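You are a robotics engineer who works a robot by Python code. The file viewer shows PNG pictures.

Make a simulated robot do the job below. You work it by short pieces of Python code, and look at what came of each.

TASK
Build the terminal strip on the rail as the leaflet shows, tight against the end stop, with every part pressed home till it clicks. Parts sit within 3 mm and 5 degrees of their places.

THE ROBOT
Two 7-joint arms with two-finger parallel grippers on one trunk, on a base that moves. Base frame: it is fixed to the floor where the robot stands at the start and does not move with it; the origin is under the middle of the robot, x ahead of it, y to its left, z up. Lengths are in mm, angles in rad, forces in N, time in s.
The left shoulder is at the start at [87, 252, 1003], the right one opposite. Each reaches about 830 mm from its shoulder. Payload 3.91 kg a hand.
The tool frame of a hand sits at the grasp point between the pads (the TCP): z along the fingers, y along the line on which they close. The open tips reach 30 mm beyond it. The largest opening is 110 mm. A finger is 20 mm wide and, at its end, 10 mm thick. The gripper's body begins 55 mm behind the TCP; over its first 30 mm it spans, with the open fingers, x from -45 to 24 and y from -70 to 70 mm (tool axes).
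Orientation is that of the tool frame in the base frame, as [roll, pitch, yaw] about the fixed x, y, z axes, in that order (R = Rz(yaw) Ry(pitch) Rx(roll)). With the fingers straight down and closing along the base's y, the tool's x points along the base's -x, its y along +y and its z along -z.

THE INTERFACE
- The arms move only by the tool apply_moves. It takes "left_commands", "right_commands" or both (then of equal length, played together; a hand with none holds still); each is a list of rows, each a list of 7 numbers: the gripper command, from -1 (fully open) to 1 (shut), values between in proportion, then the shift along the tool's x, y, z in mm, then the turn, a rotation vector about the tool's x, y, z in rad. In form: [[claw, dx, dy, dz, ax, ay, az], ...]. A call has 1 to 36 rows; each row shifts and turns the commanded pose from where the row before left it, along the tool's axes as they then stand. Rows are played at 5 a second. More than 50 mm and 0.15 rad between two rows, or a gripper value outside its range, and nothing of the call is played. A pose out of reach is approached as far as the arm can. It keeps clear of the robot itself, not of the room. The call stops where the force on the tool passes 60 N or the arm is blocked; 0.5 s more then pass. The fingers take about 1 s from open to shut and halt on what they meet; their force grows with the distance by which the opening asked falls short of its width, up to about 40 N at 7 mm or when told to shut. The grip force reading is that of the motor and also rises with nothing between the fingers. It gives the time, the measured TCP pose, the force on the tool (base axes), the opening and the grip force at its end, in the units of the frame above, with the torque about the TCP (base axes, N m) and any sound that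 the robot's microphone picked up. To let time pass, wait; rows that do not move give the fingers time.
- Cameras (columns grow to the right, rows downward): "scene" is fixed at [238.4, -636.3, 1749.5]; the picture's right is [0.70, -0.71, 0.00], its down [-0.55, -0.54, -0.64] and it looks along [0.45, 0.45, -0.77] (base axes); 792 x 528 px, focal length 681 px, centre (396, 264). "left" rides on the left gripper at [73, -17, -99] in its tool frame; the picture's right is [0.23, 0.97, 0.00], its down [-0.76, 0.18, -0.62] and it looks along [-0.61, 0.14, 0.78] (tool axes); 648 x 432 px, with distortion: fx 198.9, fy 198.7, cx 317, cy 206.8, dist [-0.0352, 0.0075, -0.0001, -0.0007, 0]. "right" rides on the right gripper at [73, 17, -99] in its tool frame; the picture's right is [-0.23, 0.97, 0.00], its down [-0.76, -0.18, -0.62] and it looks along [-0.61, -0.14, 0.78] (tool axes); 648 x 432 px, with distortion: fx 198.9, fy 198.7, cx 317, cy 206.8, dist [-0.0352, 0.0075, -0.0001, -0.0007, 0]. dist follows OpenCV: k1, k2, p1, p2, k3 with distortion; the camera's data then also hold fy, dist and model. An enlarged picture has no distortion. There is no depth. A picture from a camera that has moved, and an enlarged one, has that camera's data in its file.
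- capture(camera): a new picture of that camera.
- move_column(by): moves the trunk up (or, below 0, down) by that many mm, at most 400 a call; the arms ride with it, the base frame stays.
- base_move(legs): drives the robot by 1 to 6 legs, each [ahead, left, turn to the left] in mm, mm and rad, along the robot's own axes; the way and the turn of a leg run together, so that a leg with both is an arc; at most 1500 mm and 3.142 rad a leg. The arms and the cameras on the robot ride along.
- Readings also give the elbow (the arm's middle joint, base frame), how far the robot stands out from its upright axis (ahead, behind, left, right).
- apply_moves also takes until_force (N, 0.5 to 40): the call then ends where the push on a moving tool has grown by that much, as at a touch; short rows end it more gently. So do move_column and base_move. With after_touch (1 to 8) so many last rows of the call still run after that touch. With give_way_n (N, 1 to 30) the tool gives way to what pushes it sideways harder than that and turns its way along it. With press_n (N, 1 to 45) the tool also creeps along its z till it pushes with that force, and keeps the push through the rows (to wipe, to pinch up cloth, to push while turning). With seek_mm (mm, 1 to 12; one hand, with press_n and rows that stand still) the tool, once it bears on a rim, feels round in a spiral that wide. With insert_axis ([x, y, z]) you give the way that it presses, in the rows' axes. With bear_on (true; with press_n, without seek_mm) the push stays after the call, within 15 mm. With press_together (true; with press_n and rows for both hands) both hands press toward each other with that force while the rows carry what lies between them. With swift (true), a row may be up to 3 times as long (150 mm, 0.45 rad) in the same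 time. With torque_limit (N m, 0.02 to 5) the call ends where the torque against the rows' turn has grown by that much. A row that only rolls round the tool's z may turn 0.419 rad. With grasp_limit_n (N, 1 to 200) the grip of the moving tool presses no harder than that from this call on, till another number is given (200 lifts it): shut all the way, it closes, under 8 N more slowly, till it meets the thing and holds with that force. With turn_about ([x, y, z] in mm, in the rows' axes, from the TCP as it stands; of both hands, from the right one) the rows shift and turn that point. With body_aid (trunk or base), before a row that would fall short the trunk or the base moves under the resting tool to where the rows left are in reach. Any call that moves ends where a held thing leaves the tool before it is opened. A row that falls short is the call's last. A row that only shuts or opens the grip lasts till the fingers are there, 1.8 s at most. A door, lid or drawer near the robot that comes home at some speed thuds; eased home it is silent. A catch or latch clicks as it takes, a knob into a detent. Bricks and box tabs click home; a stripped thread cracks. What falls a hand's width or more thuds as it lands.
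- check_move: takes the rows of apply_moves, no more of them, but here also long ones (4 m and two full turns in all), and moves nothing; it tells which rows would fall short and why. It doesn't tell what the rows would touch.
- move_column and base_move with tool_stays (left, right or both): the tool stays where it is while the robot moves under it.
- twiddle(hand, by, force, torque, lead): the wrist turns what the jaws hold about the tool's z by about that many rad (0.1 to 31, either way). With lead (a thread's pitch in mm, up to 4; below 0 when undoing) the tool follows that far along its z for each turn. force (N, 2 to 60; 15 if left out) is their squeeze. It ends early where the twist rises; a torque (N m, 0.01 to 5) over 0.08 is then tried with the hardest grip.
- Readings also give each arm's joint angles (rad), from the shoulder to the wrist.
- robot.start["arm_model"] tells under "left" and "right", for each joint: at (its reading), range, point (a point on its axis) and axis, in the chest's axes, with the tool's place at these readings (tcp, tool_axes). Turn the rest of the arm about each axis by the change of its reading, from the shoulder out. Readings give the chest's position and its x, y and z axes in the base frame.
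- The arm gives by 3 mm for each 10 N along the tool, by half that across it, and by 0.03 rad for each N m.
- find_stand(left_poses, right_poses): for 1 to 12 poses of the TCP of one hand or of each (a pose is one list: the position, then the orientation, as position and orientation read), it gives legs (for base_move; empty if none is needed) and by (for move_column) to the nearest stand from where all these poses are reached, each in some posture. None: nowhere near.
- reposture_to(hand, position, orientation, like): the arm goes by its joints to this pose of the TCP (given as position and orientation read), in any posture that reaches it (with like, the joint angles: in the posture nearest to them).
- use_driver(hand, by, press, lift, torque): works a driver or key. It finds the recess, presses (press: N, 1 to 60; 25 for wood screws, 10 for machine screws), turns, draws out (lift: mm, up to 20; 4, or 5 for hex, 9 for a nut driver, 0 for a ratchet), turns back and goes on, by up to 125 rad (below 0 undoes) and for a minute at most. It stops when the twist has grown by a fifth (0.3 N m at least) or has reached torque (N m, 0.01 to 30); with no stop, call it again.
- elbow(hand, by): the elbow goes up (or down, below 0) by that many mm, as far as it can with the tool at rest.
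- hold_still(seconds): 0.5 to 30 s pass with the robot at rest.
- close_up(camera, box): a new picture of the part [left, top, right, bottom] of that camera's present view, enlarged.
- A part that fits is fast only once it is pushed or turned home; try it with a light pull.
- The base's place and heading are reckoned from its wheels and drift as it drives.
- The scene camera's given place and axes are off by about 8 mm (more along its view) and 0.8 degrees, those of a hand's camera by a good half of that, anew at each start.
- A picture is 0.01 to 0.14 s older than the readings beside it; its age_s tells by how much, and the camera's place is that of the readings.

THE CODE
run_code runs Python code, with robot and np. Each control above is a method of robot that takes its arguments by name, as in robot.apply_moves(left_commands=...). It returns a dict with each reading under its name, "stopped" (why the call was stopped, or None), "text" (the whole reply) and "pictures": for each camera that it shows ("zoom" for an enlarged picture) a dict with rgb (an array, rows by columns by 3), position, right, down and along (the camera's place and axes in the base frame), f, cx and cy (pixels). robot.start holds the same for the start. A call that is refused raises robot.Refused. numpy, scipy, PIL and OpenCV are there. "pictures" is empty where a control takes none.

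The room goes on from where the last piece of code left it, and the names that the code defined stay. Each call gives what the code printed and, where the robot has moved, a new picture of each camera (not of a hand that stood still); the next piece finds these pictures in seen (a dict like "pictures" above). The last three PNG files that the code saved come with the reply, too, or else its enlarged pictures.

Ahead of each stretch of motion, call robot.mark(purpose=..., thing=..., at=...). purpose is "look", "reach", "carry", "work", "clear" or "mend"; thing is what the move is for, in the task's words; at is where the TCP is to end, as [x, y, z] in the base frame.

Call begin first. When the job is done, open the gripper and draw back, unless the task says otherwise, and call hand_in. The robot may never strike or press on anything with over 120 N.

Request:
begin()

```text
The code runs in /workdir/runs/start0.
clock: 0.0
left_position: [463.7, 154.1, 1176.5]
left_orientation: [-3.139, 0.002, 3.139]
left_ft_force: [-0.4, -0.3, -0.4]
left_moment: [0.02, -0.02, 0.0]
left_opening: 109.9
left_grip_force: 0.0
left_joint angles: [2.96, 0.478, -1.571, 1.386, -0.92, 2.011, -2.082]
left_elbow: [307.7, 378.4, 1217.4]
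right_position: [400.9, -161.9, 1101.5]
right_orientation: [3.141, 0.001, -3.14]
right_ft_force: [-0.5, -0.2, 0.0]
right_moment: [0.02, -0.04, -0.03]
right_opening: 110.1
right_grip_force: 0.1
right_joint angles: [2.679, 0.632, -1.243, 1.843, -0.972, 2.011, -1.724]
right_elbow: [335.8, -427.5, 1147.4]
trunk travel left (down, up): [-263.0, 252.0]
robot x, y, heading: [0.0, 0.7, 0.007]
stands out: [513.0, 320.0, 446.0, 498.0]
chest position: [70.9, -0.8, 1015.4]
chest axes: [[0.8136, 0.0, -0.5814], [0.0, 1.0, 0.0], [0.5814, 0.0, 0.8136]]
at 0 s; pictures: scene, right, left
```

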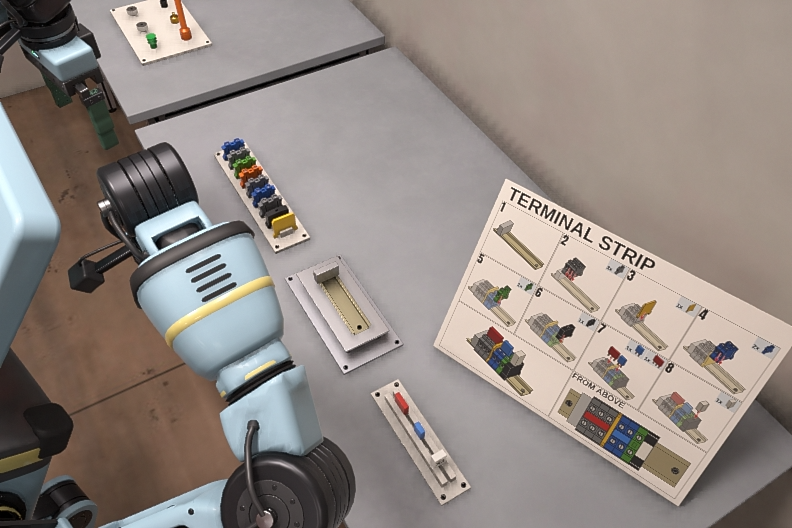

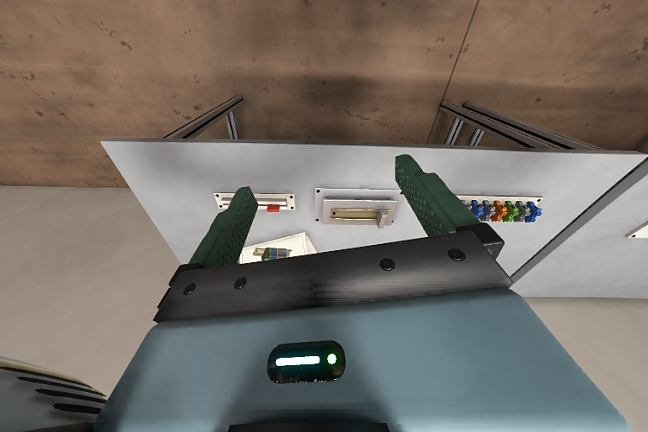

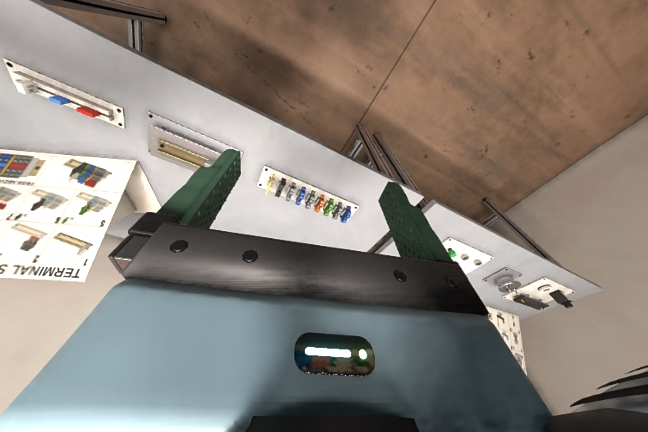

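```python
from PIL import Image
import cv2
def cu(cam, box, name):
    r = robot.close_up(camera=cam, box=box)
    p = r['pictures']['zoom']
    Image.fromarray(p['rgb']).save(name)
    return p
p=cu('scene',[430,170,792,510],'leaf.png')
print(p['rgb'].shape, {k:v for k,v in p.items() if k!='rgb'})
print({k:v for k,v in robot.start.items() if k not in('pictures','text')})
```

```text
(528, 792, 3) {'position': array([ 238.4, -636.3, 1749.5]), 'right': array([ 0.7034, -0.7108,  0.    ]), 'down': array([-0.549 , -0.5433, -0.6351]), 'along': array([ 0.4514,  0.4467, -0.7724]), 'f': 1057.0, 'cx': 177.0, 'cy': 146.0, 'age_s': 0.046}
{'stopped': None, 'clock': 0.0, 'left_position': [463.7, 154.1, 1176.5], 'left_orientation': [-3.139, 0.002, 3.139], 'left_ft_force': [-0.4, -0.3, -0.4], 'left_moment': [0.02, -0.02, 0.0], 'left_opening': 109.9, 'left_grip_force': 0.0, 'left_joint angles': [2.96, 0.478, -1.571, 1.386, -0.92, 2.011, -2.082], 'left_elbow': [307.7, 378.4, 1217.4], 'right_position': [400.9, -161.9, 1101.5], 'right_orientation': [3.141, 0.001, -3.14], 'right_ft_force': [-0.5, -0.2, 0.0], 'right_moment': [0.02, -0.04, -0.03], 'right_opening': 110.1, 'right_grip_force': 0.1, 'right_joint angles': [2.679, 0.632, -1.243, 1.843, -0.972, 2.011, -1.724], 'right_elbow': [335.8, -427.5, 1147.4], 'trunk travel left (down, up)': [-263.0, 252.0], 'robot x, y, heading': [0.0, 0.7, 0.007], 'stands out': [513.0, 320.0, 446.0, 498.0], 'chest position': [70.9, -0.8, 1015.4], 'chest axes': [[0.8136, 0.0, -0.5814], [0.0, 1.0, 0.0], [0.5814, 0.0, 0.8136]], 'arm_model': {'left': {'at': [2.96008, 0.47822, -1.57115, 1.38597, -0.91926, 2.00992, -2.08165], 'range': [[-1.15192, 2.96706], [-0.40143, 2.56563], [-2.56563, 2.56563], [0.03491, 2.51327], [-2.86234, 2.86234], [-2.00713, 2.00713], [-3.00197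, 3.00197]], 'point': [[20.0, 182.0, 0.0], [20.0, 252.0, 0.0], [36.0, 297.9, 87.2], [75.9, 378.5, 304.2], [91.1, 319.5, 386.9], [114.4, 154.8, 513.4], [146.4, 154.7, 468.7]], 'axis': [[0.0, -1.0, 0.0], [-0.9836, 0.0, 0.1806], [-0.1603, -0.4602, -0.8732], [0.9835, 0.0003, -0.1808], [-0.1115, 0.7882, -0.6052], [0.7095, 0.4896, 0.5069], [-0.5824, 0.0024, 0.8129]], 'slides': [False, False, False, False, False, False, False], 'tcp': [225.1, 154.4, 358.9], 'tool_axes': [[-0.8129, -0.0009, -0.5824], [0.0007, 1.0, -0.0024], [0.5824, -0.0024, -0.8129]]}, 'right': {'at': [2.67821, 0.63181, -1.24215, 1.84289, -0.97128, 2.00992, -1.72473], 'range': [[-1.15192, 2.96706], [-0.40143, 2.56563], [-2.56563, 2.56563], [0.03491, 2.51327], [-2.86234, 2.86234], [-2.00713, 2.00713], [-3.00197, 3.00197]], 'point': [[20.0, -182.0, 0.0], [20.0, -252.0, 0.0], [56.0, -311.0, 72.1], [138.9, -425.7, 259.6], [135.8, -348.6, 327.6], [107.7, -161.8, 416.7], [139.7, -161.8, 371.9]], 'axis': [[0.0, -1.0, 0.0], [0.8946, 0.0, -0.4469], [0.3606, -0.5906, 0.7219], [-0.9319, -0.2604, 0.2525], [-0.1343, 0.8944, 0.4266], [-0.8039, 0.1534, -0.5746], [0.5815, 0.0, -0.8136]], 'slides': [False, False, False, False, False, False, False], 'tcp': [218.2, -161.8, 262.1], 'tool_axes': [[-0.8136, 0.0001, -0.5815], [0.0, 1.0, 0.0001], [0.5815, 0.0, -0.8136]]}}}
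at 0 s; pictures: leaf.png
```

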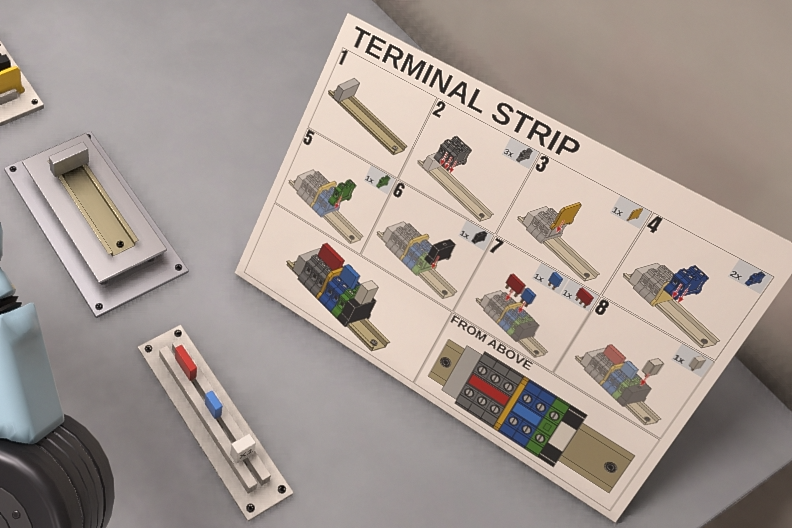

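```python
a=cu('scene',[485,195,635,295],'l1.png')
a=cu('scene',[610,270,792,392],'l2.png')
a=cu('scene',[455,265,605,365],'l3.png')
```

```text
at 0 s; pictures: l1.png, l2.png, l3.png
```

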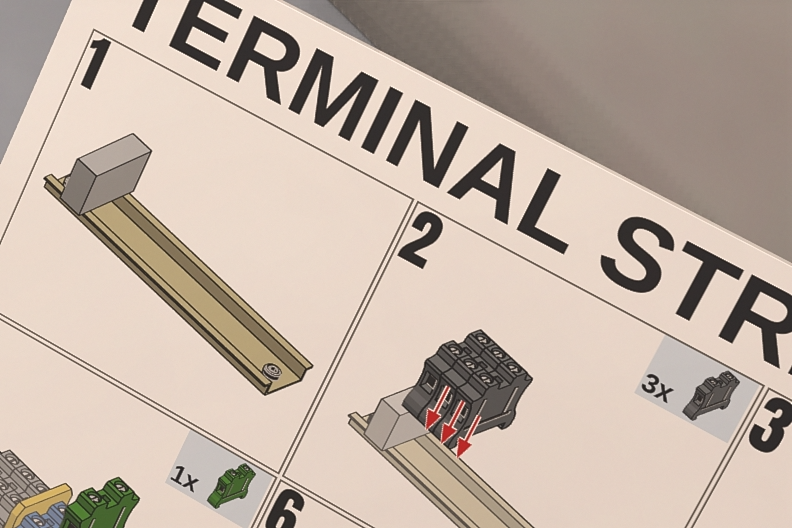

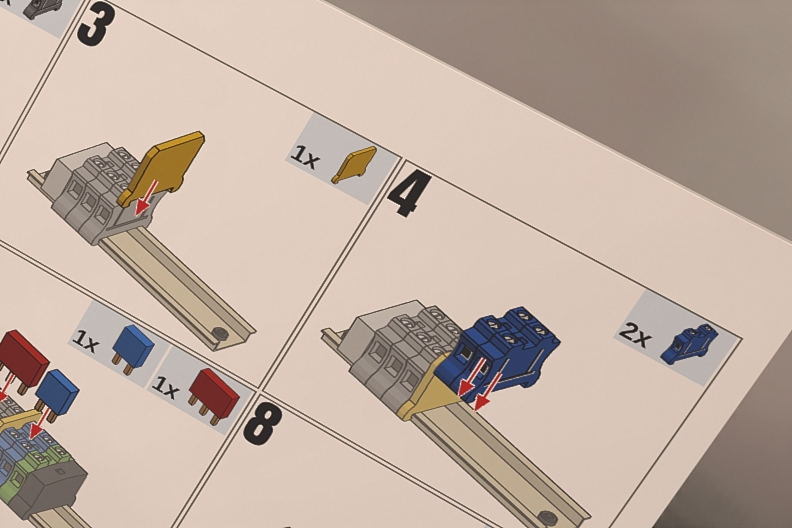

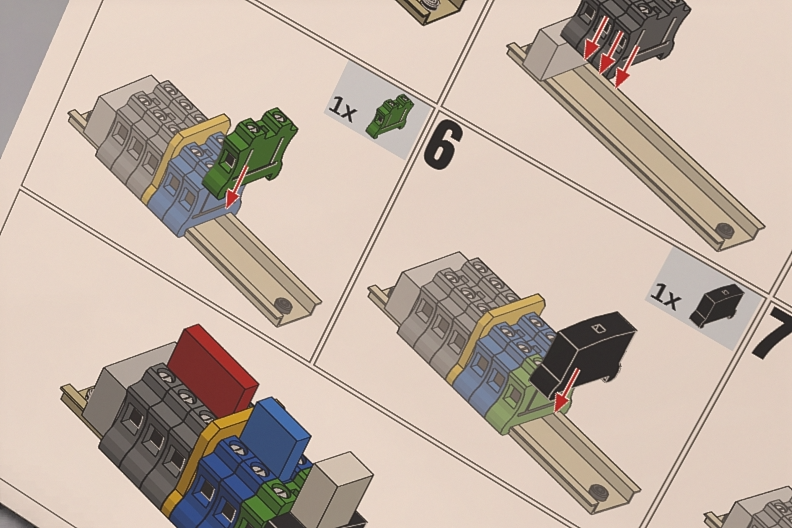

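```python
a=cu('scene',[570,315,750,450],'l4.png')
a=cu('scene',[440,310,575,400],'l5.png')
a=cu('scene',[545,375,715,495],'l6.png')
```

```text
at 0 s; pictures: l4.png, l5.png, l6.png
```

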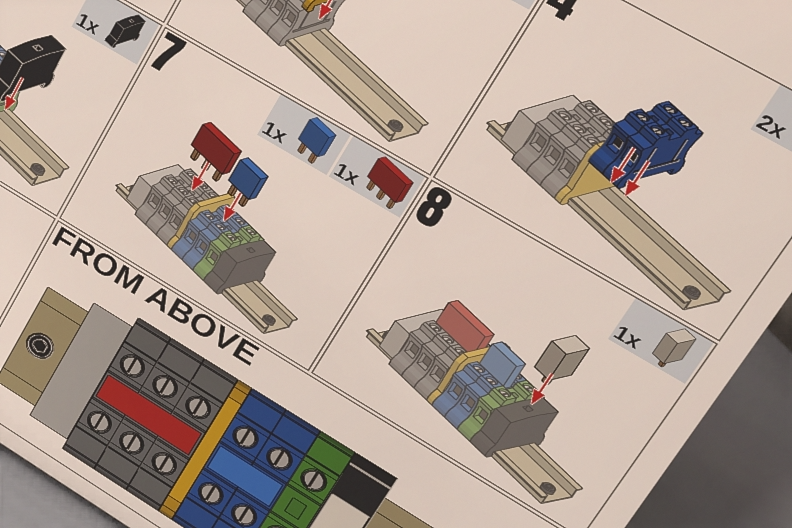

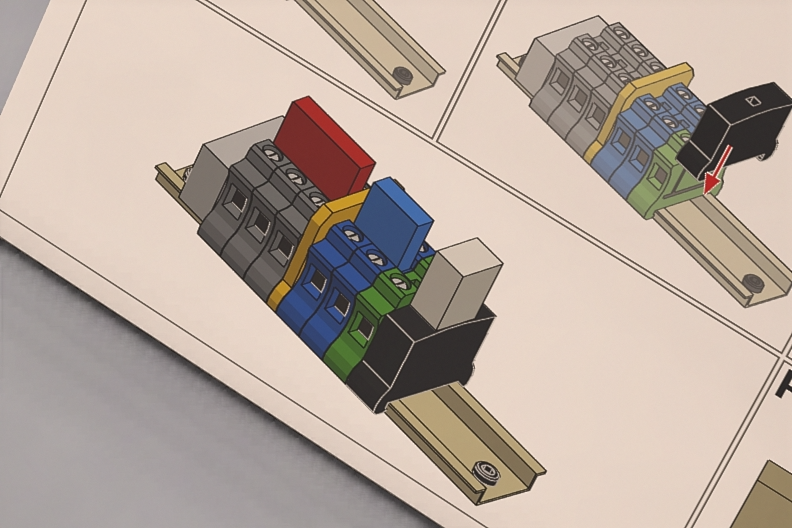

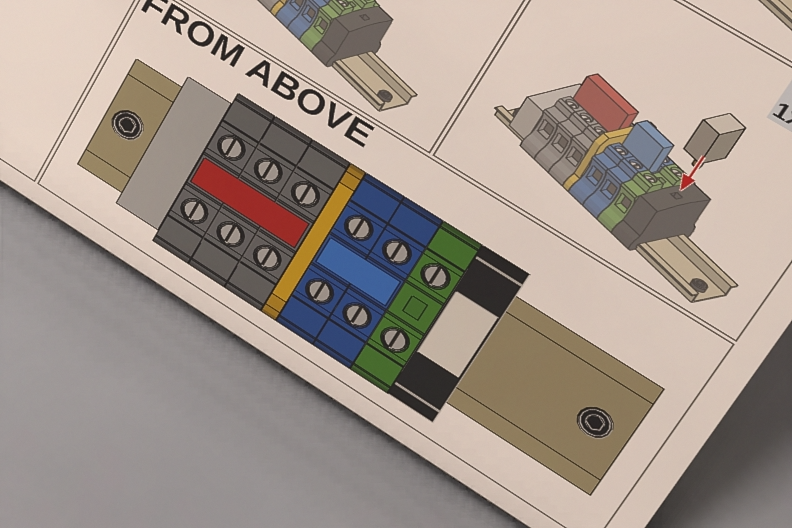

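```python
a=cu('scene',[180,130,360,260],'p1.png')
a=cu('scene',[260,250,440,380],'p2.png')
a=cu('scene',[335,375,515,510],'p3.png')
```

```text
at 0 s; pictures: p1.png, p2.png, p3.png
```

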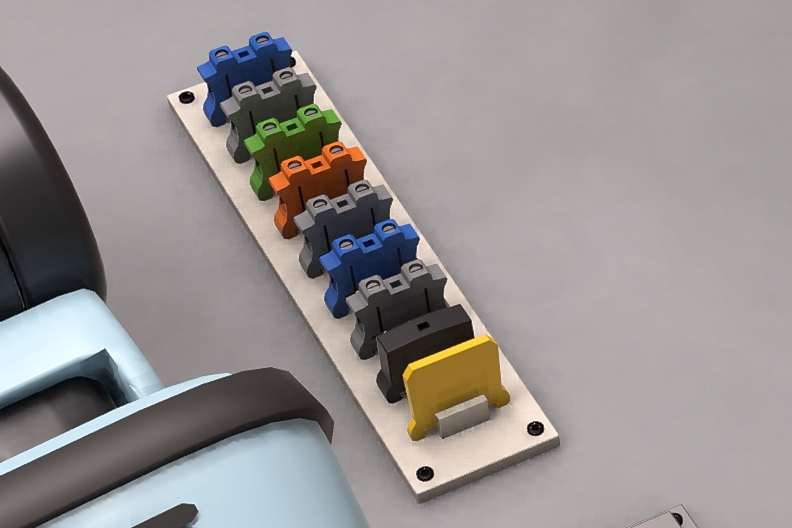

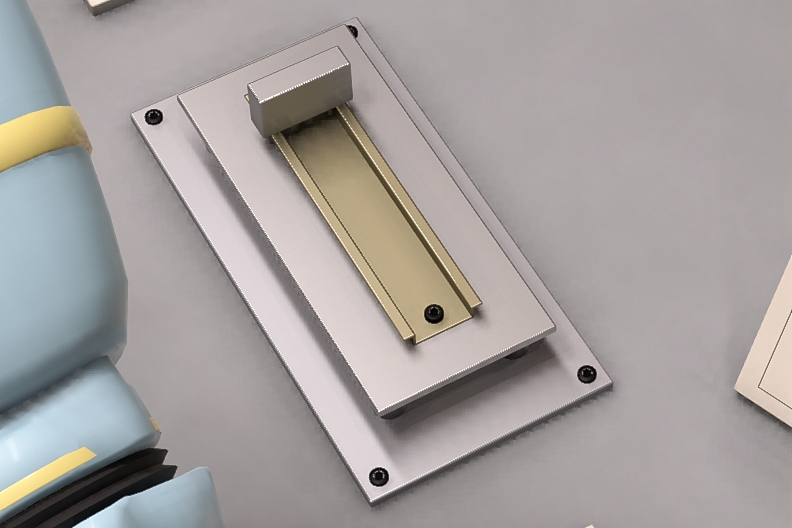

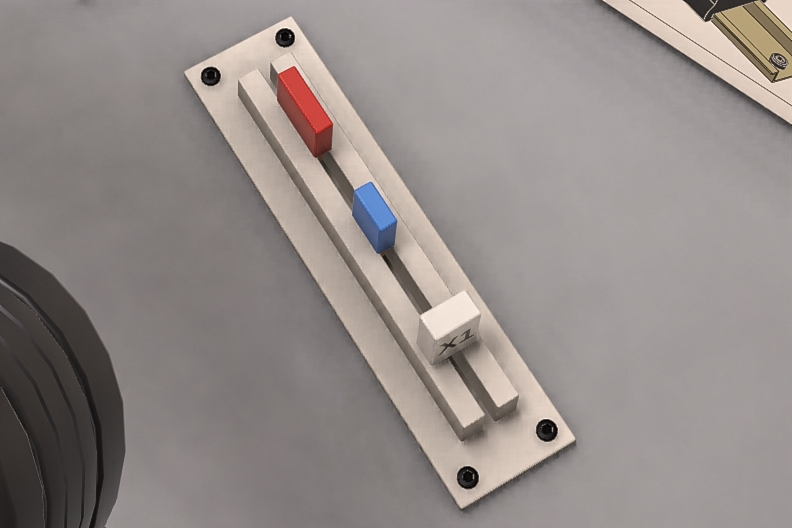

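```python
S0=robot.start['pictures']
for k,v in S0.items(): print(k,{a:b for a,b in v.items() if a!='rgb'})
R1=cu('right',[300,170,420,250],'r1.png')
R2=cu('right',[200,160,320,240],'r2.png')
R3=cu('right',[450,170,570,250],'r3.png')
print({a:b for a,b in R1.items() if a!='rgb'})
```

```text
scene {'position': array([ 238.4, -636.3, 1749.5]), 'right': array([ 0.7034, -0.7108,  0.    ]), 'down': array([-0.549 , -0.5433, -0.6351]), 'along': array([ 0.4514,  0.4467, -0.7724]), 'f': 680.7, 'cx': 396.0, 'cy': 264.0, 'age_s': 0.046}
right {'position': array([ 327.1, -144.1, 1200.4]), 'right': array([0.2282, 0.9736, 0.0012]), 'down': array([ 0.7619, -0.1794,  0.6224]), 'along': array([ 0.6061, -0.141 , -0.7827]), 'f': 198.9, 'cx': 317.0, 'cy': 206.8, 'fy': 198.7, 'dist': array([-0.0352,  0.0075, -0.0001, -0.0007,  0.    ]), 'model': 'radial', 'age_s': 0.038}
left {'position': array([ 386.9,  137.2, 1272.8]), 'right': array([-0.2275,  0.9737, -0.0033]), 'down': array([0.7598, 0.1797, 0.6248]), 'along': array([ 0.609 ,  0.1396, -0.7808]), 'f': 198.9, 'cx': 317.0, 'cy': 206.8, 'fy': 198.7, 'dist': array([-0.0352,  0.0075, -0.0001, -0.0007,  0.    ]), 'model': 'radial', 'age_s': 0.037}
{'position': array([ 327.1, -144.1, 1200.4]), 'right': array([0.2282, 0.9736, 0.0012]), 'down': array([ 0.7619, -0.1794,  0.6224]), 'along': array([ 0.6061, -0.141 , -0.7827]), 'f': 1063.2, 'cx': 91.0, 'cy': 200.6, 'age_s': 0.038}
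at 0 s; pictures: r1.png, r2.png, r3.png
```

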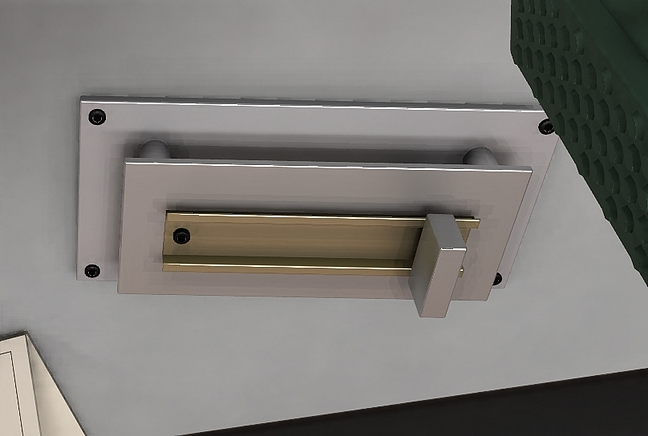

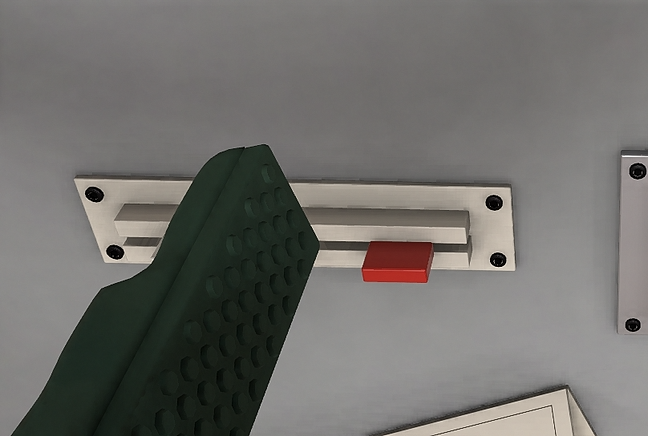

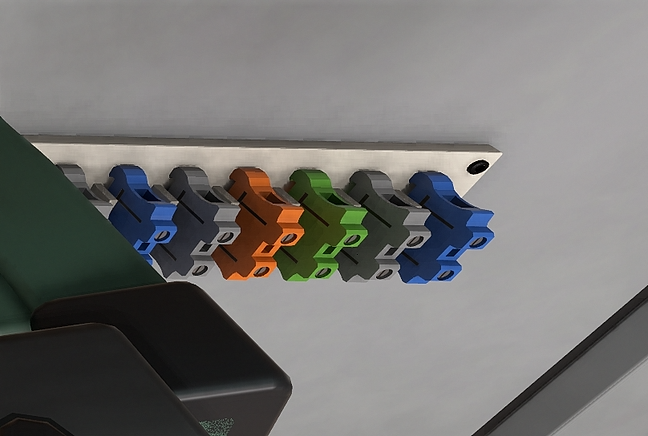

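```python
L1=cu('left',[250,150,370,230],'r1.png')
L2=cu('left',[135,100,255,180],'r2.png')
L3=cu('left',[0,50,135,140],'r3.png')
```

```text
at 0 s; pictures: r1.png, r2.png, r3.png
```

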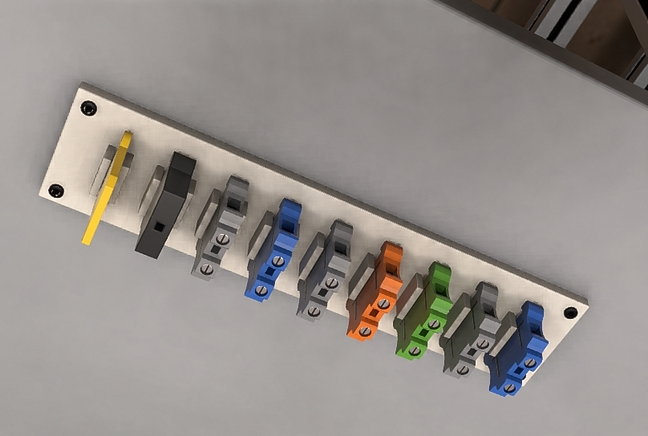

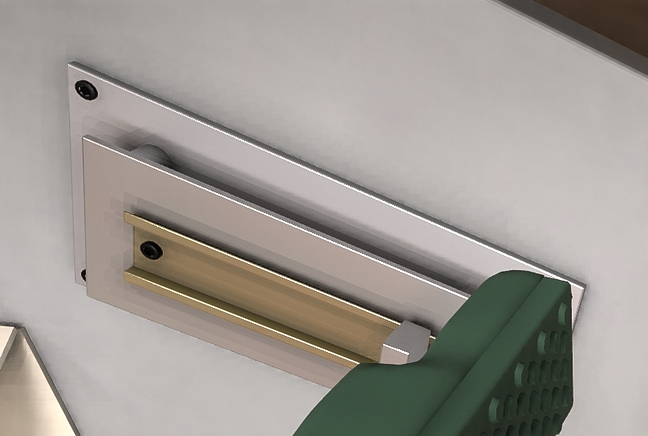

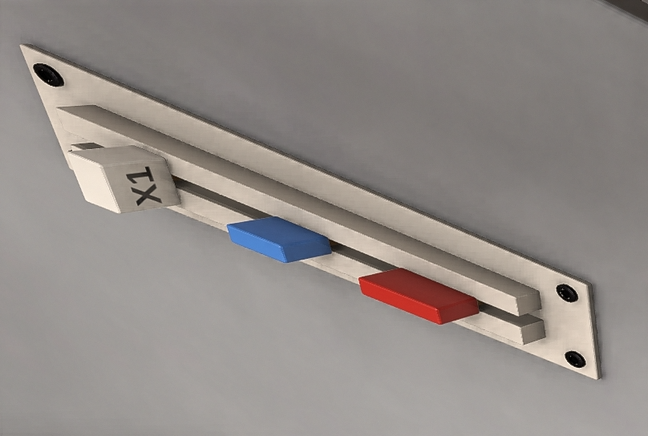

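```python
def ray(p,u,v):
    x=(u-p['cx'])/p['f']; y=(v-p['cy'])/p.get('fy',p['f'])
    if 'dist' in p and p['dist'] is not None:
        K=np.eye(3)
        xy=cv2.undistortPoints(np.array([[[x,y]]],float),K,np.array(p['dist'],float))[0,0]
        x,y=xy
    d=x*np.array(p['right'])+y*np.array(p['down'])+np.array(p['along'])
    return np.array(p['position'],float), d/np.linalg.norm(d)
def proj(p,X):
    X=np.atleast_2d(np.array(X,float))-np.array(p['position'])
    c=np.stack([X@np.array(p['right']),X@np.array(p['down']),X@np.array(p['along'])],1)
    x=c[:,0]/c[:,2]; y=c[:,1]/c[:,2]
    if 'dist' in p and p['dist'] is not None:
        k1,k2,p1,p2,k3=p['dist']; r2=x*x+y*y; s=1+k1*r2+k2*r2*r2+k3*r2**3
        x,y=x*s+2*p1*x*y+p2*(r2+2*x*x), y*s+p1*(r2+2*y*y)+2*p2*x*y
    return np.stack([x*p['f']+p['cx'],y*p.get('fy',p['f'])+p['cy']],1)
def tri(obs):
    A=np.zeros((3,3));b=np.zeros(3);rs=[]
    for p,u,v in obs:
        o,d=ray(p,u,v);M=np.eye(3)-np.outer(d,d);A+=M;b+=M@o;rs.append((o,M))
    X=np.linalg.solve(A,b)
    return X,[round(float(np.linalg.norm(M@(X-o))),1) for o,M in rs]
def onz(p,u,v,z):
    o,d=ray(p,u,v); return o+d*(z-o[2])/d[2]
P1=robot.close_up(camera='scene',box=[180,130,360,260])['pictures']['zoom']
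P2=robot.close_up(camera='scene',box=[260,250,440,380])['pictures']['zoom']
P3=robot.close_up(camera='scene',box=[335,375,515,510])['pictures']['zoom']
F={
'base_nr':[(P2,379,476),(R1,97,117),(L2,86,90)],
'base_fr':[(P2,587,374),(R1,92,271)],
'base_nl':[(P2,154,117),(R1,547,127)],
'rail_screw':[(P2,434,313),(R1,181,236),(L2,151,250)],
'tray_nr':[(P1,425,473),(L1,88,108)],
'tray_fr':[(P1,535,428),(L1,56,191)],
'tray_nl':[(P1,186,97),(L1,571,313),(R3,478,167)],
'sm_nl':[(P3,211,76),(R2,494,202),(L3,567,293)],
'sm_fl':[(P3,285,37),(R2,498,260),(L3,575,359)],
'sm_nr':[(P3,468,477),(R2,94,194),(L3,48,74)],
'sm_fr':[(P3,547,430),(R2,115,252)],
'stop_top_nr':[(P2,260,101),(R1,440,249)],
'stop_top_fr':[(P2,351,62),(R1,420,317)],
}
for k,o in F.items():
    X,e=tri(o); print(k,X.round(1),e)
```

```text
base_nr [ 575.6 -194.5  822.7] [2.5, 4.7, 2.9]
base_fr [ 661.1 -219.7  826.9] [2.6, 2.6]
base_nl [613.9 -14.8 844.6] [5.9, 5.9]
rail_screw [ 629.8 -168.7  847.1] [4.0, 5.4, 3.2]
tray_nr [647.1  67.5 836.6] [4.7, 4.7]
tray_fr [698.8  55.2 833.4] [5.4, 5.4]
tray_nl [717.6 327.6 832.5] [15.5, 8.3, 11.4]
sm_nl [ 579.2 -261.6  819.2] [1.6, 3.4, 2.3]
sm_fl [ 611.4 -270.   818.8] [1.6, 3.4, 2.3]
sm_nr [ 536.4 -436.7  814.8] [2.7, 1.2, 1.9]
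sm_fr [ 567.3 -445.2  815.6] [1.4, 1.4]
stop_top_nr [630.1 -69.1 888.5] [6.2, 6.2]
stop_top_fr [671.3 -77.2 883.9] [6.3, 6.3]
at 0 s; pictures: 018_zoom.png, 019_zoom.png, 020_zoom.png
```

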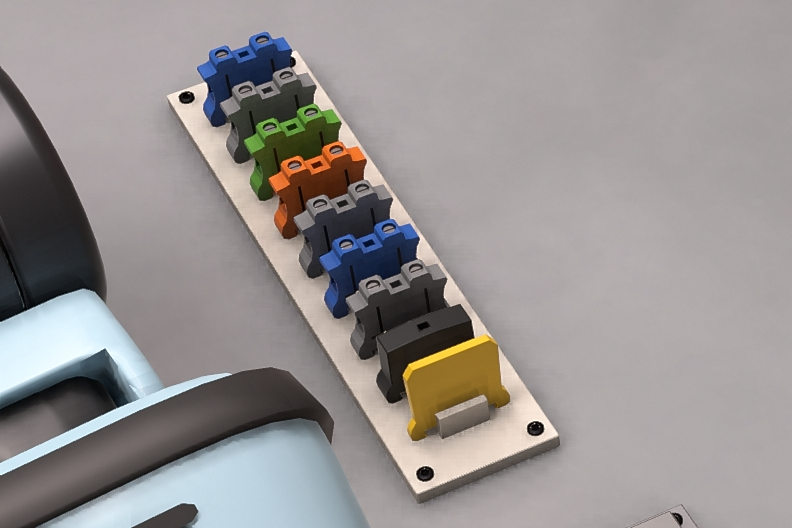

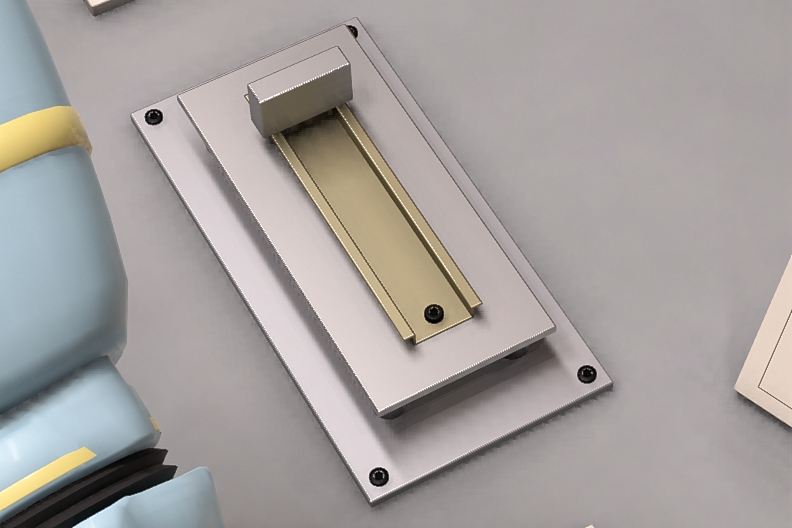

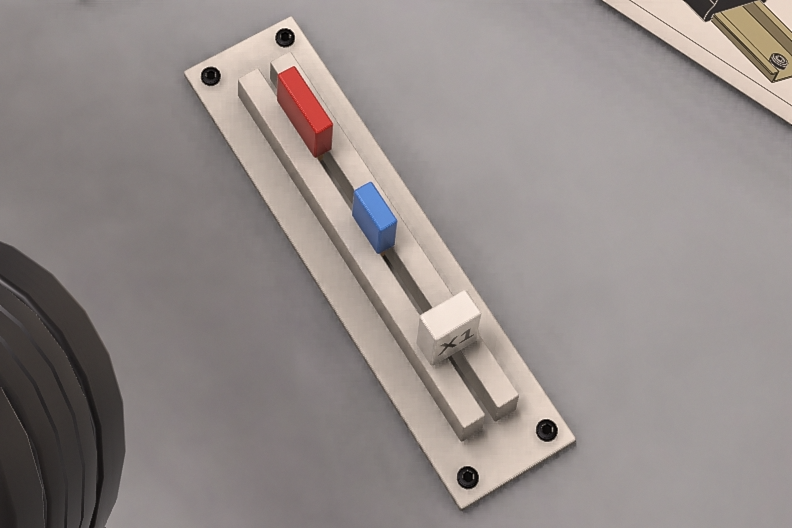

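```python
def cuz(cam,c,name=None,z=6,up=1):
    W,H=(792,528) if cam=='scene' else (648,432)
    w,h=W/z,H/z
    l=min(max(c[0]-w/2,0),W-w); t=min(max(c[1]-h/2,0),H-h)
    p=robot.close_up(camera=cam,box=[int(round(l)),int(round(t)),int(round(l+w)),int(round(t+h))])['pictures']['zoom']
    if name:
        im=Image.fromarray(p['rgb'])
        if up!=1: im=im.resize((im.width*up,im.height*up),Image.LANCZOS)
        im.save(name)
    return p
A=cuz('scene',(270,210),'a.png',up=2)
B=cuz('left',(285,185),'b.png',up=2)
C=cuz('right',(505,210),'c.png',up=2)
```

```text
at 0 s; pictures: a.png, b.png, c.png
```

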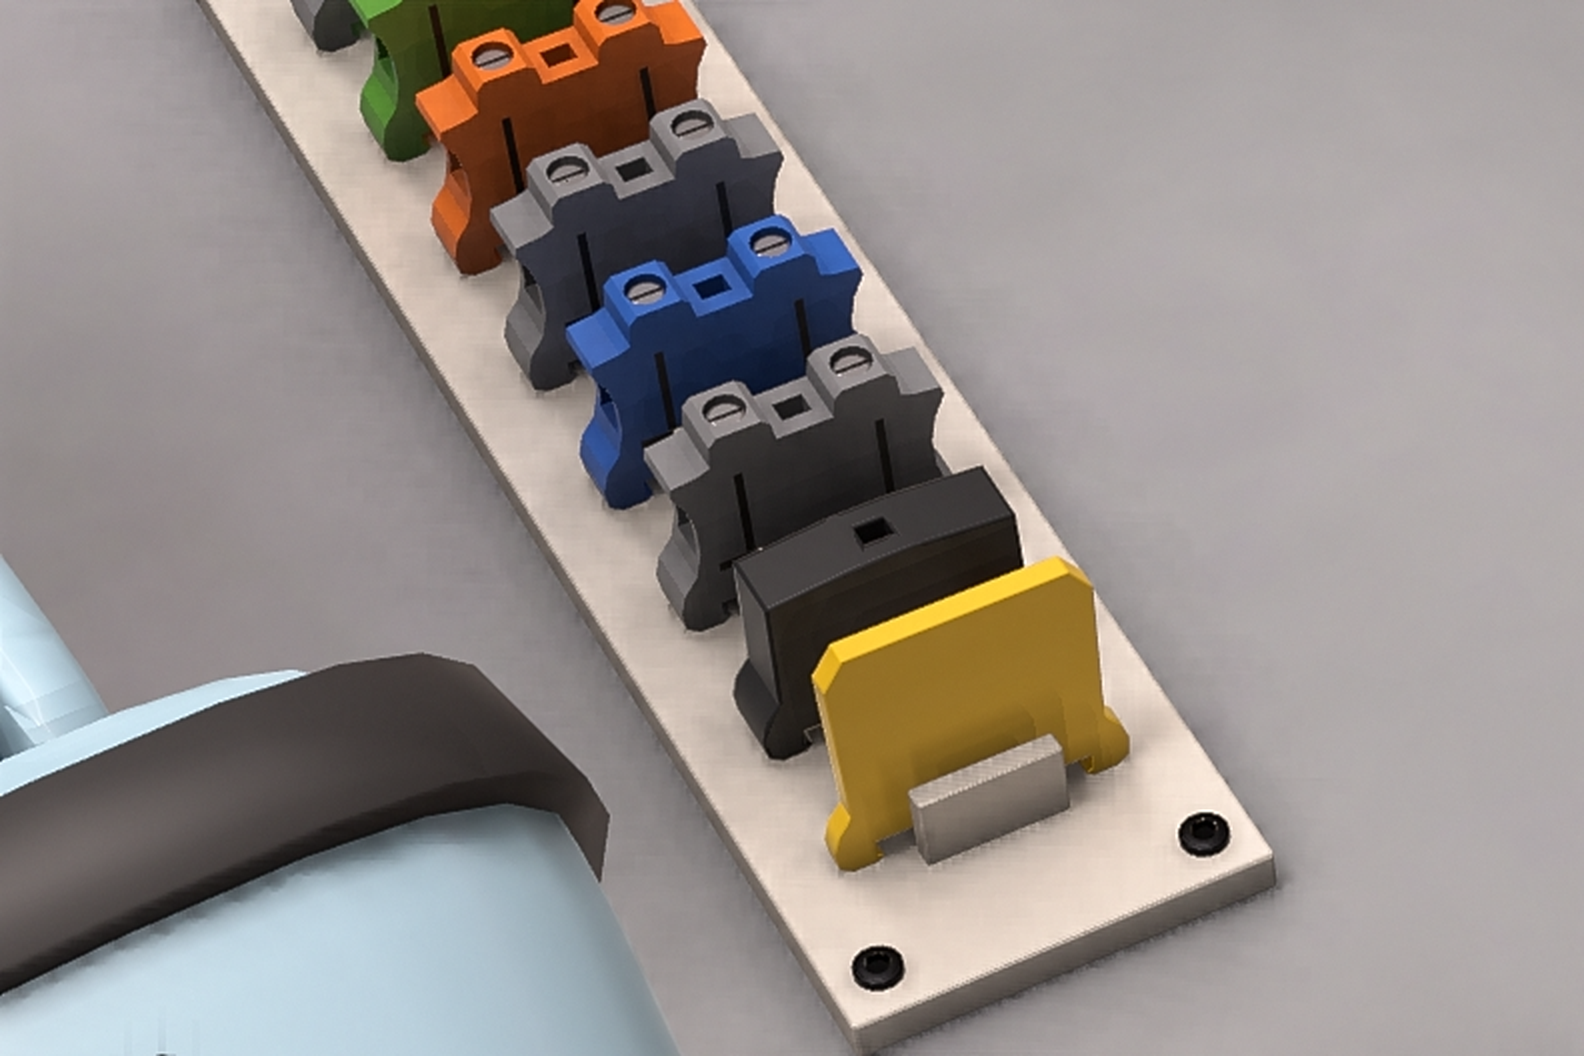

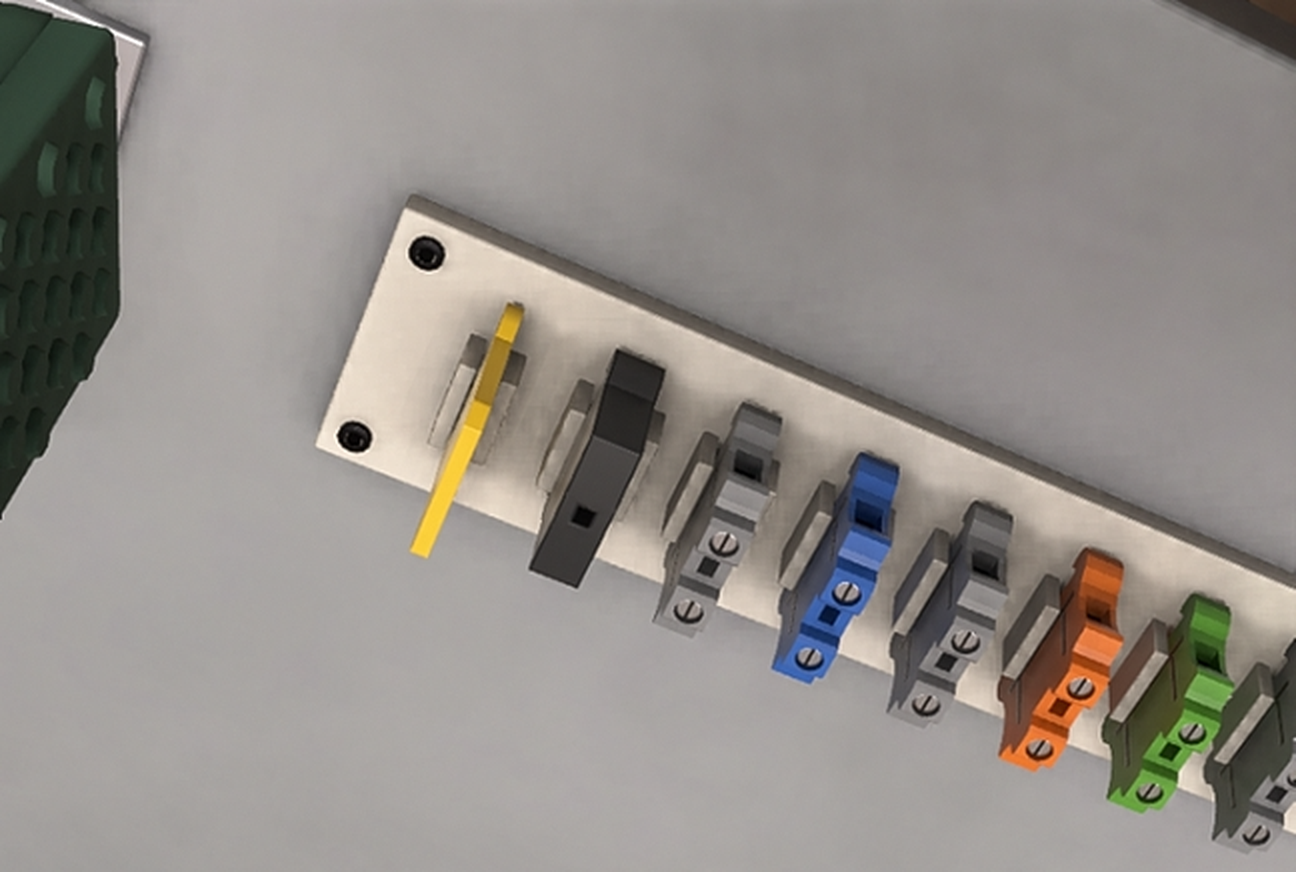

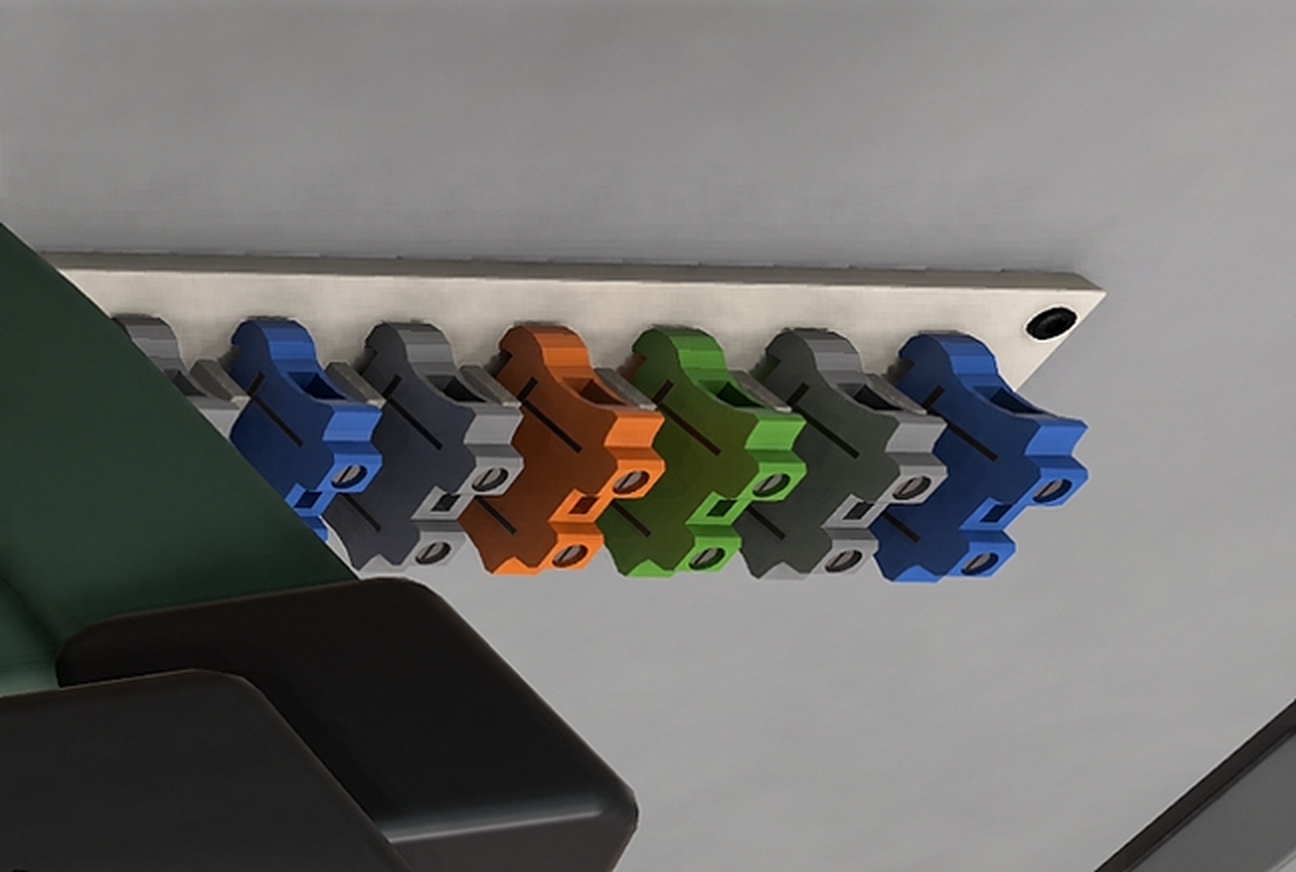

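```python
from scipy.spatial.transform import Rotation as Rot
from scipy.optimize import least_squares
from scipy import ndimage as ndi
def Rof(o): return Rot.from_euler('xyz',o).as_matrix()
def camR(p):
    M=np.stack([p['right'],p['down'],p['along']],1).astype(float)
    U,_,Vt=np.linalg.svd(M); return U@Vt
def blob(p,u,v,rad=16,thr=None):
    g=p['rgb'].astype(float).mean(2); H,W=g.shape
    u0,v0=int(round(u)),int(round(v)); R=int(rad*1.8)
    l,t=max(u0-R,0),max(v0-R,0)
    w=g[t:v0+R+1,l:u0+R+1]
    if w.size==0: return None
    bg=np.percentile(w,65); lo=np.percentile(w,3)
    th=thr if thr else lo+0.4*(bg-lo)
    m=ndi.binary_fill_holes(ndi.binary_closing(w<th,iterations=1))
    m=ndi.binary_opening(m,iterations=2)
    lab,n=ndi.label(m)
    best=None
    for i in range(1,n+1):
        ys,xs=np.nonzero(lab==i)
        if len(xs)<25: continue
        d=np.hypot(xs.mean()+l-u,ys.mean()+t-v)
        if best is None or d<best[0]: best=(d,xs.mean()+l,ys.mean()+t,len(xs))
    return best
OBS=[]  # (cam, view id, picture, u, v, feature, sigma px)
def add(cam,view,p,u,v,f,s=1.0): OBS.append((cam,view,{k:x for k,x in p.items() if k!='rgb'},u,v,f,s))
camof={id(P1):'scene',id(P2):'scene',id(P3):'scene',id(R1):'right',id(R2):'right',id(R3):'right',id(L1):'left',id(L2):'left',id(L3):'left'}
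for k,o in F.items():
    for p,u,v in o:
        c=camof[id(p)]
        if k.startswith('stop') or (k=='base_nl' and p is R1):
            add(c,c+'0',p,u,v,k,2.0); continue
        b=blob(p,u,v,11); print(k,c,u,v,np.round(b,1))
        add(c,c+'0',p,b[1],b[2],k,1.0)
# block top screws, by hand from the doubled pictures
def add2(c,view,p,pts,s=1.0,sc=2):
    for f,(u,v) in pts.items(): add(c,view,p,(u+0.5)/sc-0.5,(v+0.5)/sc-0.5,f,s)
add2('scene','scene0',A,{'h1':(873,531),'h2':(791,408),'h3':(712,287),'h4':(634,170),'h5':(558,56)})
add2('left','left0',B,{'h1':(582,516),'h2':(707,566),'h3':(829,615),'h4':(946,662),'h5':(1059,707),'h6':(1170,751),'h7':(1277,794)})
add2('right','right0',C,{'h3':(309,499),'h4':(446,502),'h5':(584,505),'h6':(721,508),'h7':(857,511),'h8':(994,514)})
def corr(p,x):
    R=camR(p); Rn=R@Rot.from_rotvec(x[3:6]).as_matrix()
    q=dict(p); q['position']=np.array(p['position'])+R@x[:3]; q['right'],q['down'],q['along']=Rn.T
    return q
GROUPS=[['base_nr','base_fr','base_nl','base_fl'],['tray_nr','tray_fr','tray_nl','tray_fl'],['sm_nl','sm_fl','sm_nr','sm_fr'],['h2','h3','h4','h5','h6','h7','h8'],['stop_top_nr','stop_top_fr']]
CAL={c:np.zeros(6) for c in('scene','left','right')}; PT={}; VN={}
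EXTRA=[]
def ba(verbose=True,vs=(0.25,0.001)):
    feats=sorted({o[5] for o in OBS}); views=sorted({o[1] for o in OBS if o[0]!='scene'})
    for f in feats:
        if f not in PT:
            oo=[(corr(o[2],CAL[o[0]]),o[3],o[4]) for o in OBS if o[5]==f]
            PT[f]=tri(oo)[0] if len(oo)>1 else onz(*oo[0],865)
    cams=['scene','left','right']
    x0=np.concatenate([CAL[c] for c in cams]+[VN.get(v,np.zeros(6)) for v in views]+[PT[f] for f in feats])
    nv=18+6*len(views)
    pre=[(cams.index(o[0]),views.index(o[1]) if o[0]!='scene' else -1,camR(o[2]),np.array(o[2]['position'],float),feats.index(o[5])) for o in OBS]
    ci=np.array([a[0] for a in pre]);vi=np.array([a[1] for a in pre]);RR=np.array([a[2] for a in pre]);PP=np.array([a[3] for a in pre]);fi=np.array([a[4] for a in pre])
    nxy=[];ff=[]
    for o,a in zip(OBS,pre):
        _,d=ray(o[2],o[3],o[4]); M=np.stack([o[2]['right'],o[2]['down'],o[2]['along']],1); dc=np.linalg.solve(M,d); nxy.append(dc[:2]/dc[2]); ff.append(o[2]['f']/o[6])
    nxy=np.array(nxy);ff=np.array(ff)
    def res(x,split=False):
        cc=x[:18].reshape(3,6); vv=np.vstack([x[18:nv].reshape(-1,6),np.zeros((1,6))]); X=x[nv:].reshape(-1,3)
        t=cc[ci]+vv[vi]
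        loc=np.einsum('nji,nj->ni',RR,X[fi]-PP)-t[:,:3]
        loc=Rot.from_rotvec(t[:,3:]).inv().apply(loc)
        r=(loc[:,:2]/loc[:,2:]-nxy)*ff[:,None]
        if split: return r
        out=[r.ravel(),cc[0]/np.array([6,6,10,.01,.01,.01]),cc[1]/np.array([3.5,3.5,3.5,.006,.006,.006]),cc[2]/np.array([3.5,3.5,3.5,.006,.006,.006]),(vv[:-1]/np.array([vs[0]]*3+[vs[1]]*3)).ravel()]
        D={f:X[i] for i,f in enumerate(feats)}
        for g in GROUPS:
            z=np.array([D[f][2] for f in g if f in D])
            if len(z)>1: out.append((z-z.mean())/0.25)
        for fn in EXTRA: out.append(np.atleast_1d(fn(D,cc)))
        return np.concatenate(out)
    s=least_squares(res,x0,x_scale='jac',loss='soft_l1',f_scale=2.0)
    x=s.x
    for i,c in enumerate(cams): CAL[c]=x[6*i:6*i+6]
    for i,v in enumerate(views): VN[v]=x[18+6*i:24+6*i]
    cov=np.linalg.pinv(s.jac.T@s.jac); sd=np.sqrt(np.diag(cov))
    for i,f in enumerate(feats): PT[f]=x[nv+3*i:nv+3*i+3]
    r=res(x,True)
    if verbose:
        for i,c in enumerate(cams): print(c,CAL[c][:3].round(1),CAL[c][3:].round(4),'sd',sd[6*i:6*i+3].round(1),sd[6*i+3:6*i+6].round(4))
        for i,f in enumerate(feats): print(f,PT[f].round(1),sd[nv+3*i:nv+3*i+3].round(1))
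    print('rms',np.sqrt((r**2).mean()).round(2),'bad',[(o[1],o[5],rr.round(1).tolist()) for o,rr in zip(OBS,r) if np.abs(rr).max()>2.5])
ba()
Image.new('RGB',(8,8)).save('z.png')
```

```text
base_nr scene 379 476 [  0.7 378.5 476.6 296. ]
base_nr right 97 117 [  0.6  96.7 116.5 218. ]
base_nr left 86 90 [  0.4  85.8  89.7 321. ]
base_fr scene 587 374 [5.000e-01 5.865e+02 3.739e+02 2.710e+02]
base_fr right 92 271 [  0.3  91.9 270.7 155. ]
base_nl scene 154 117 [  0.6 153.5 116.6 229. ]
rail_screw scene 434 313 [  0.7 433.7 313.6 303. ]
rail_screw right 181 236 [  0.4 181.1 235.6 223. ]
rail_screw left 151 250 [1.000e-01 1.510e+02 2.499e+02 2.980e+02]
tray_nr scene 425 473 [  0.6 424.8 473.6 204. ]
tray_nr left 88 108 [  0.4  88.4 107.8 190. ]
tray_fr scene 535 428 [3.000e-01 5.351e+02 4.282e+02 2.020e+02]
tray_fr left 56 191 [  0.5  55.8 190.6 162. ]
tray_nl scene 186 97 [  0.5 186.5  97.2 146. ]
tray_nl left 571 313 [  0.9 570.2 312.5 128. ]
tray_nl right 478 167 [  0.6 477.5 166.7 215. ]
sm_nl scene 211 76 [  0.8 210.2  76.  294. ]
sm_nl right 494 202 [4.000e-01 4.937e+02 2.022e+02 2.050e+02]
sm_nl left 567 293 [3.000e-01 5.667e+02 2.928e+02 2.680e+02]
sm_fl scene 285 37 [  0.6 284.6  37.5 284. ]
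sm_fl right 498 260 [  0.7 497.7 259.4 178. ]
sm_fl left 575 359 [2.000e-01 5.749e+02 3.589e+02 2.390e+02]
sm_nr scene 468 477 [  0.8 467.3 477.3 391. ]
sm_nr right 94 194 [  0.  94. 194. 215.]
sm_nr left 48 74 [  0.7  48.4  74.6 420. ]
sm_fr scene 547 430 [  0.7 546.3 430.  377. ]
sm_fr right 115 252 [  0.5 114.7 251.6 195. ]
scene [ 2.8  3.6 11.9] [-0.0081  0.0095 -0.0143] sd [5.1 4.9 8.8] [0.0044 0.0045 0.0055]
left [1.1 2.3 0. ] [-0.004  -0.0015  0.0051] sd [3.1 3.1 2.7] [0.0048 0.0039 0.0039]
right [-1.2 -1.2 -1.4] [ 0.0016 -0.002  -0.0063] sd [2.7 2.9 2.5] [0.0048 0.0032 0.0038]
base_fr [ 675.5 -227.   803.5] [4.7 3.6 5.5]
base_nl [635.1  -6.9 803.5] [4.3 3.1 5.5]
base_nr [ 585.  -203.8  803.5] [3.9 3.4 5.5]
h1 [702.  107.1 839.7] [4.8 3.5 5.2]
h2 [709.4 136.1 839.5] [4.9 3.7 5.2]
h3 [716.9 165.2 839.5] [5.  3.9 5.2]
h4 [724.2 194.  839.5] [5.1 4.1 5.2]
h5 [731.5 222.9 839.5] [5.2 4.3 5.3]
h6 [738.9 251.8 839.5] [5.4 4.6 5.3]
h7 [746.4 280.6 839.5] [5.5 4.8 5.3]
h8 [753.8 309.4 839.5] [5.6 5.1 5.3]
rail_screw [ 640.3 -176.8  829.6] [4.2 3.3 5.3]
sm_fl [ 620.8 -280.8  802.3] [4.2 3.9 5.6]
sm_fr [ 575.7 -458.5  802.3] [4.2 5.5 5.6]
sm_nl [ 588.1 -272.4  802.4] [4.  3.8 5.6]
sm_nr [ 543.  -450.1  802.4] [4.  5.3 5.6]
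stop_top_fr [687.3 -78.  858.4] [4.7 3.1 5.2]
stop_top_nr [647.6 -67.9 858.4] [4.3 3.1 5.2]
tray_fr [715.2  50.5 806.6] [5.  3.3 5.6]
tray_nl [732.7 337.4 806.6] [5.5 5.4 5.6]
tray_nr [663.2  63.8 806.6] [4.5 3.3 5.6]
rms 0.16 bad []
at 0 s; pictures: z.png
```

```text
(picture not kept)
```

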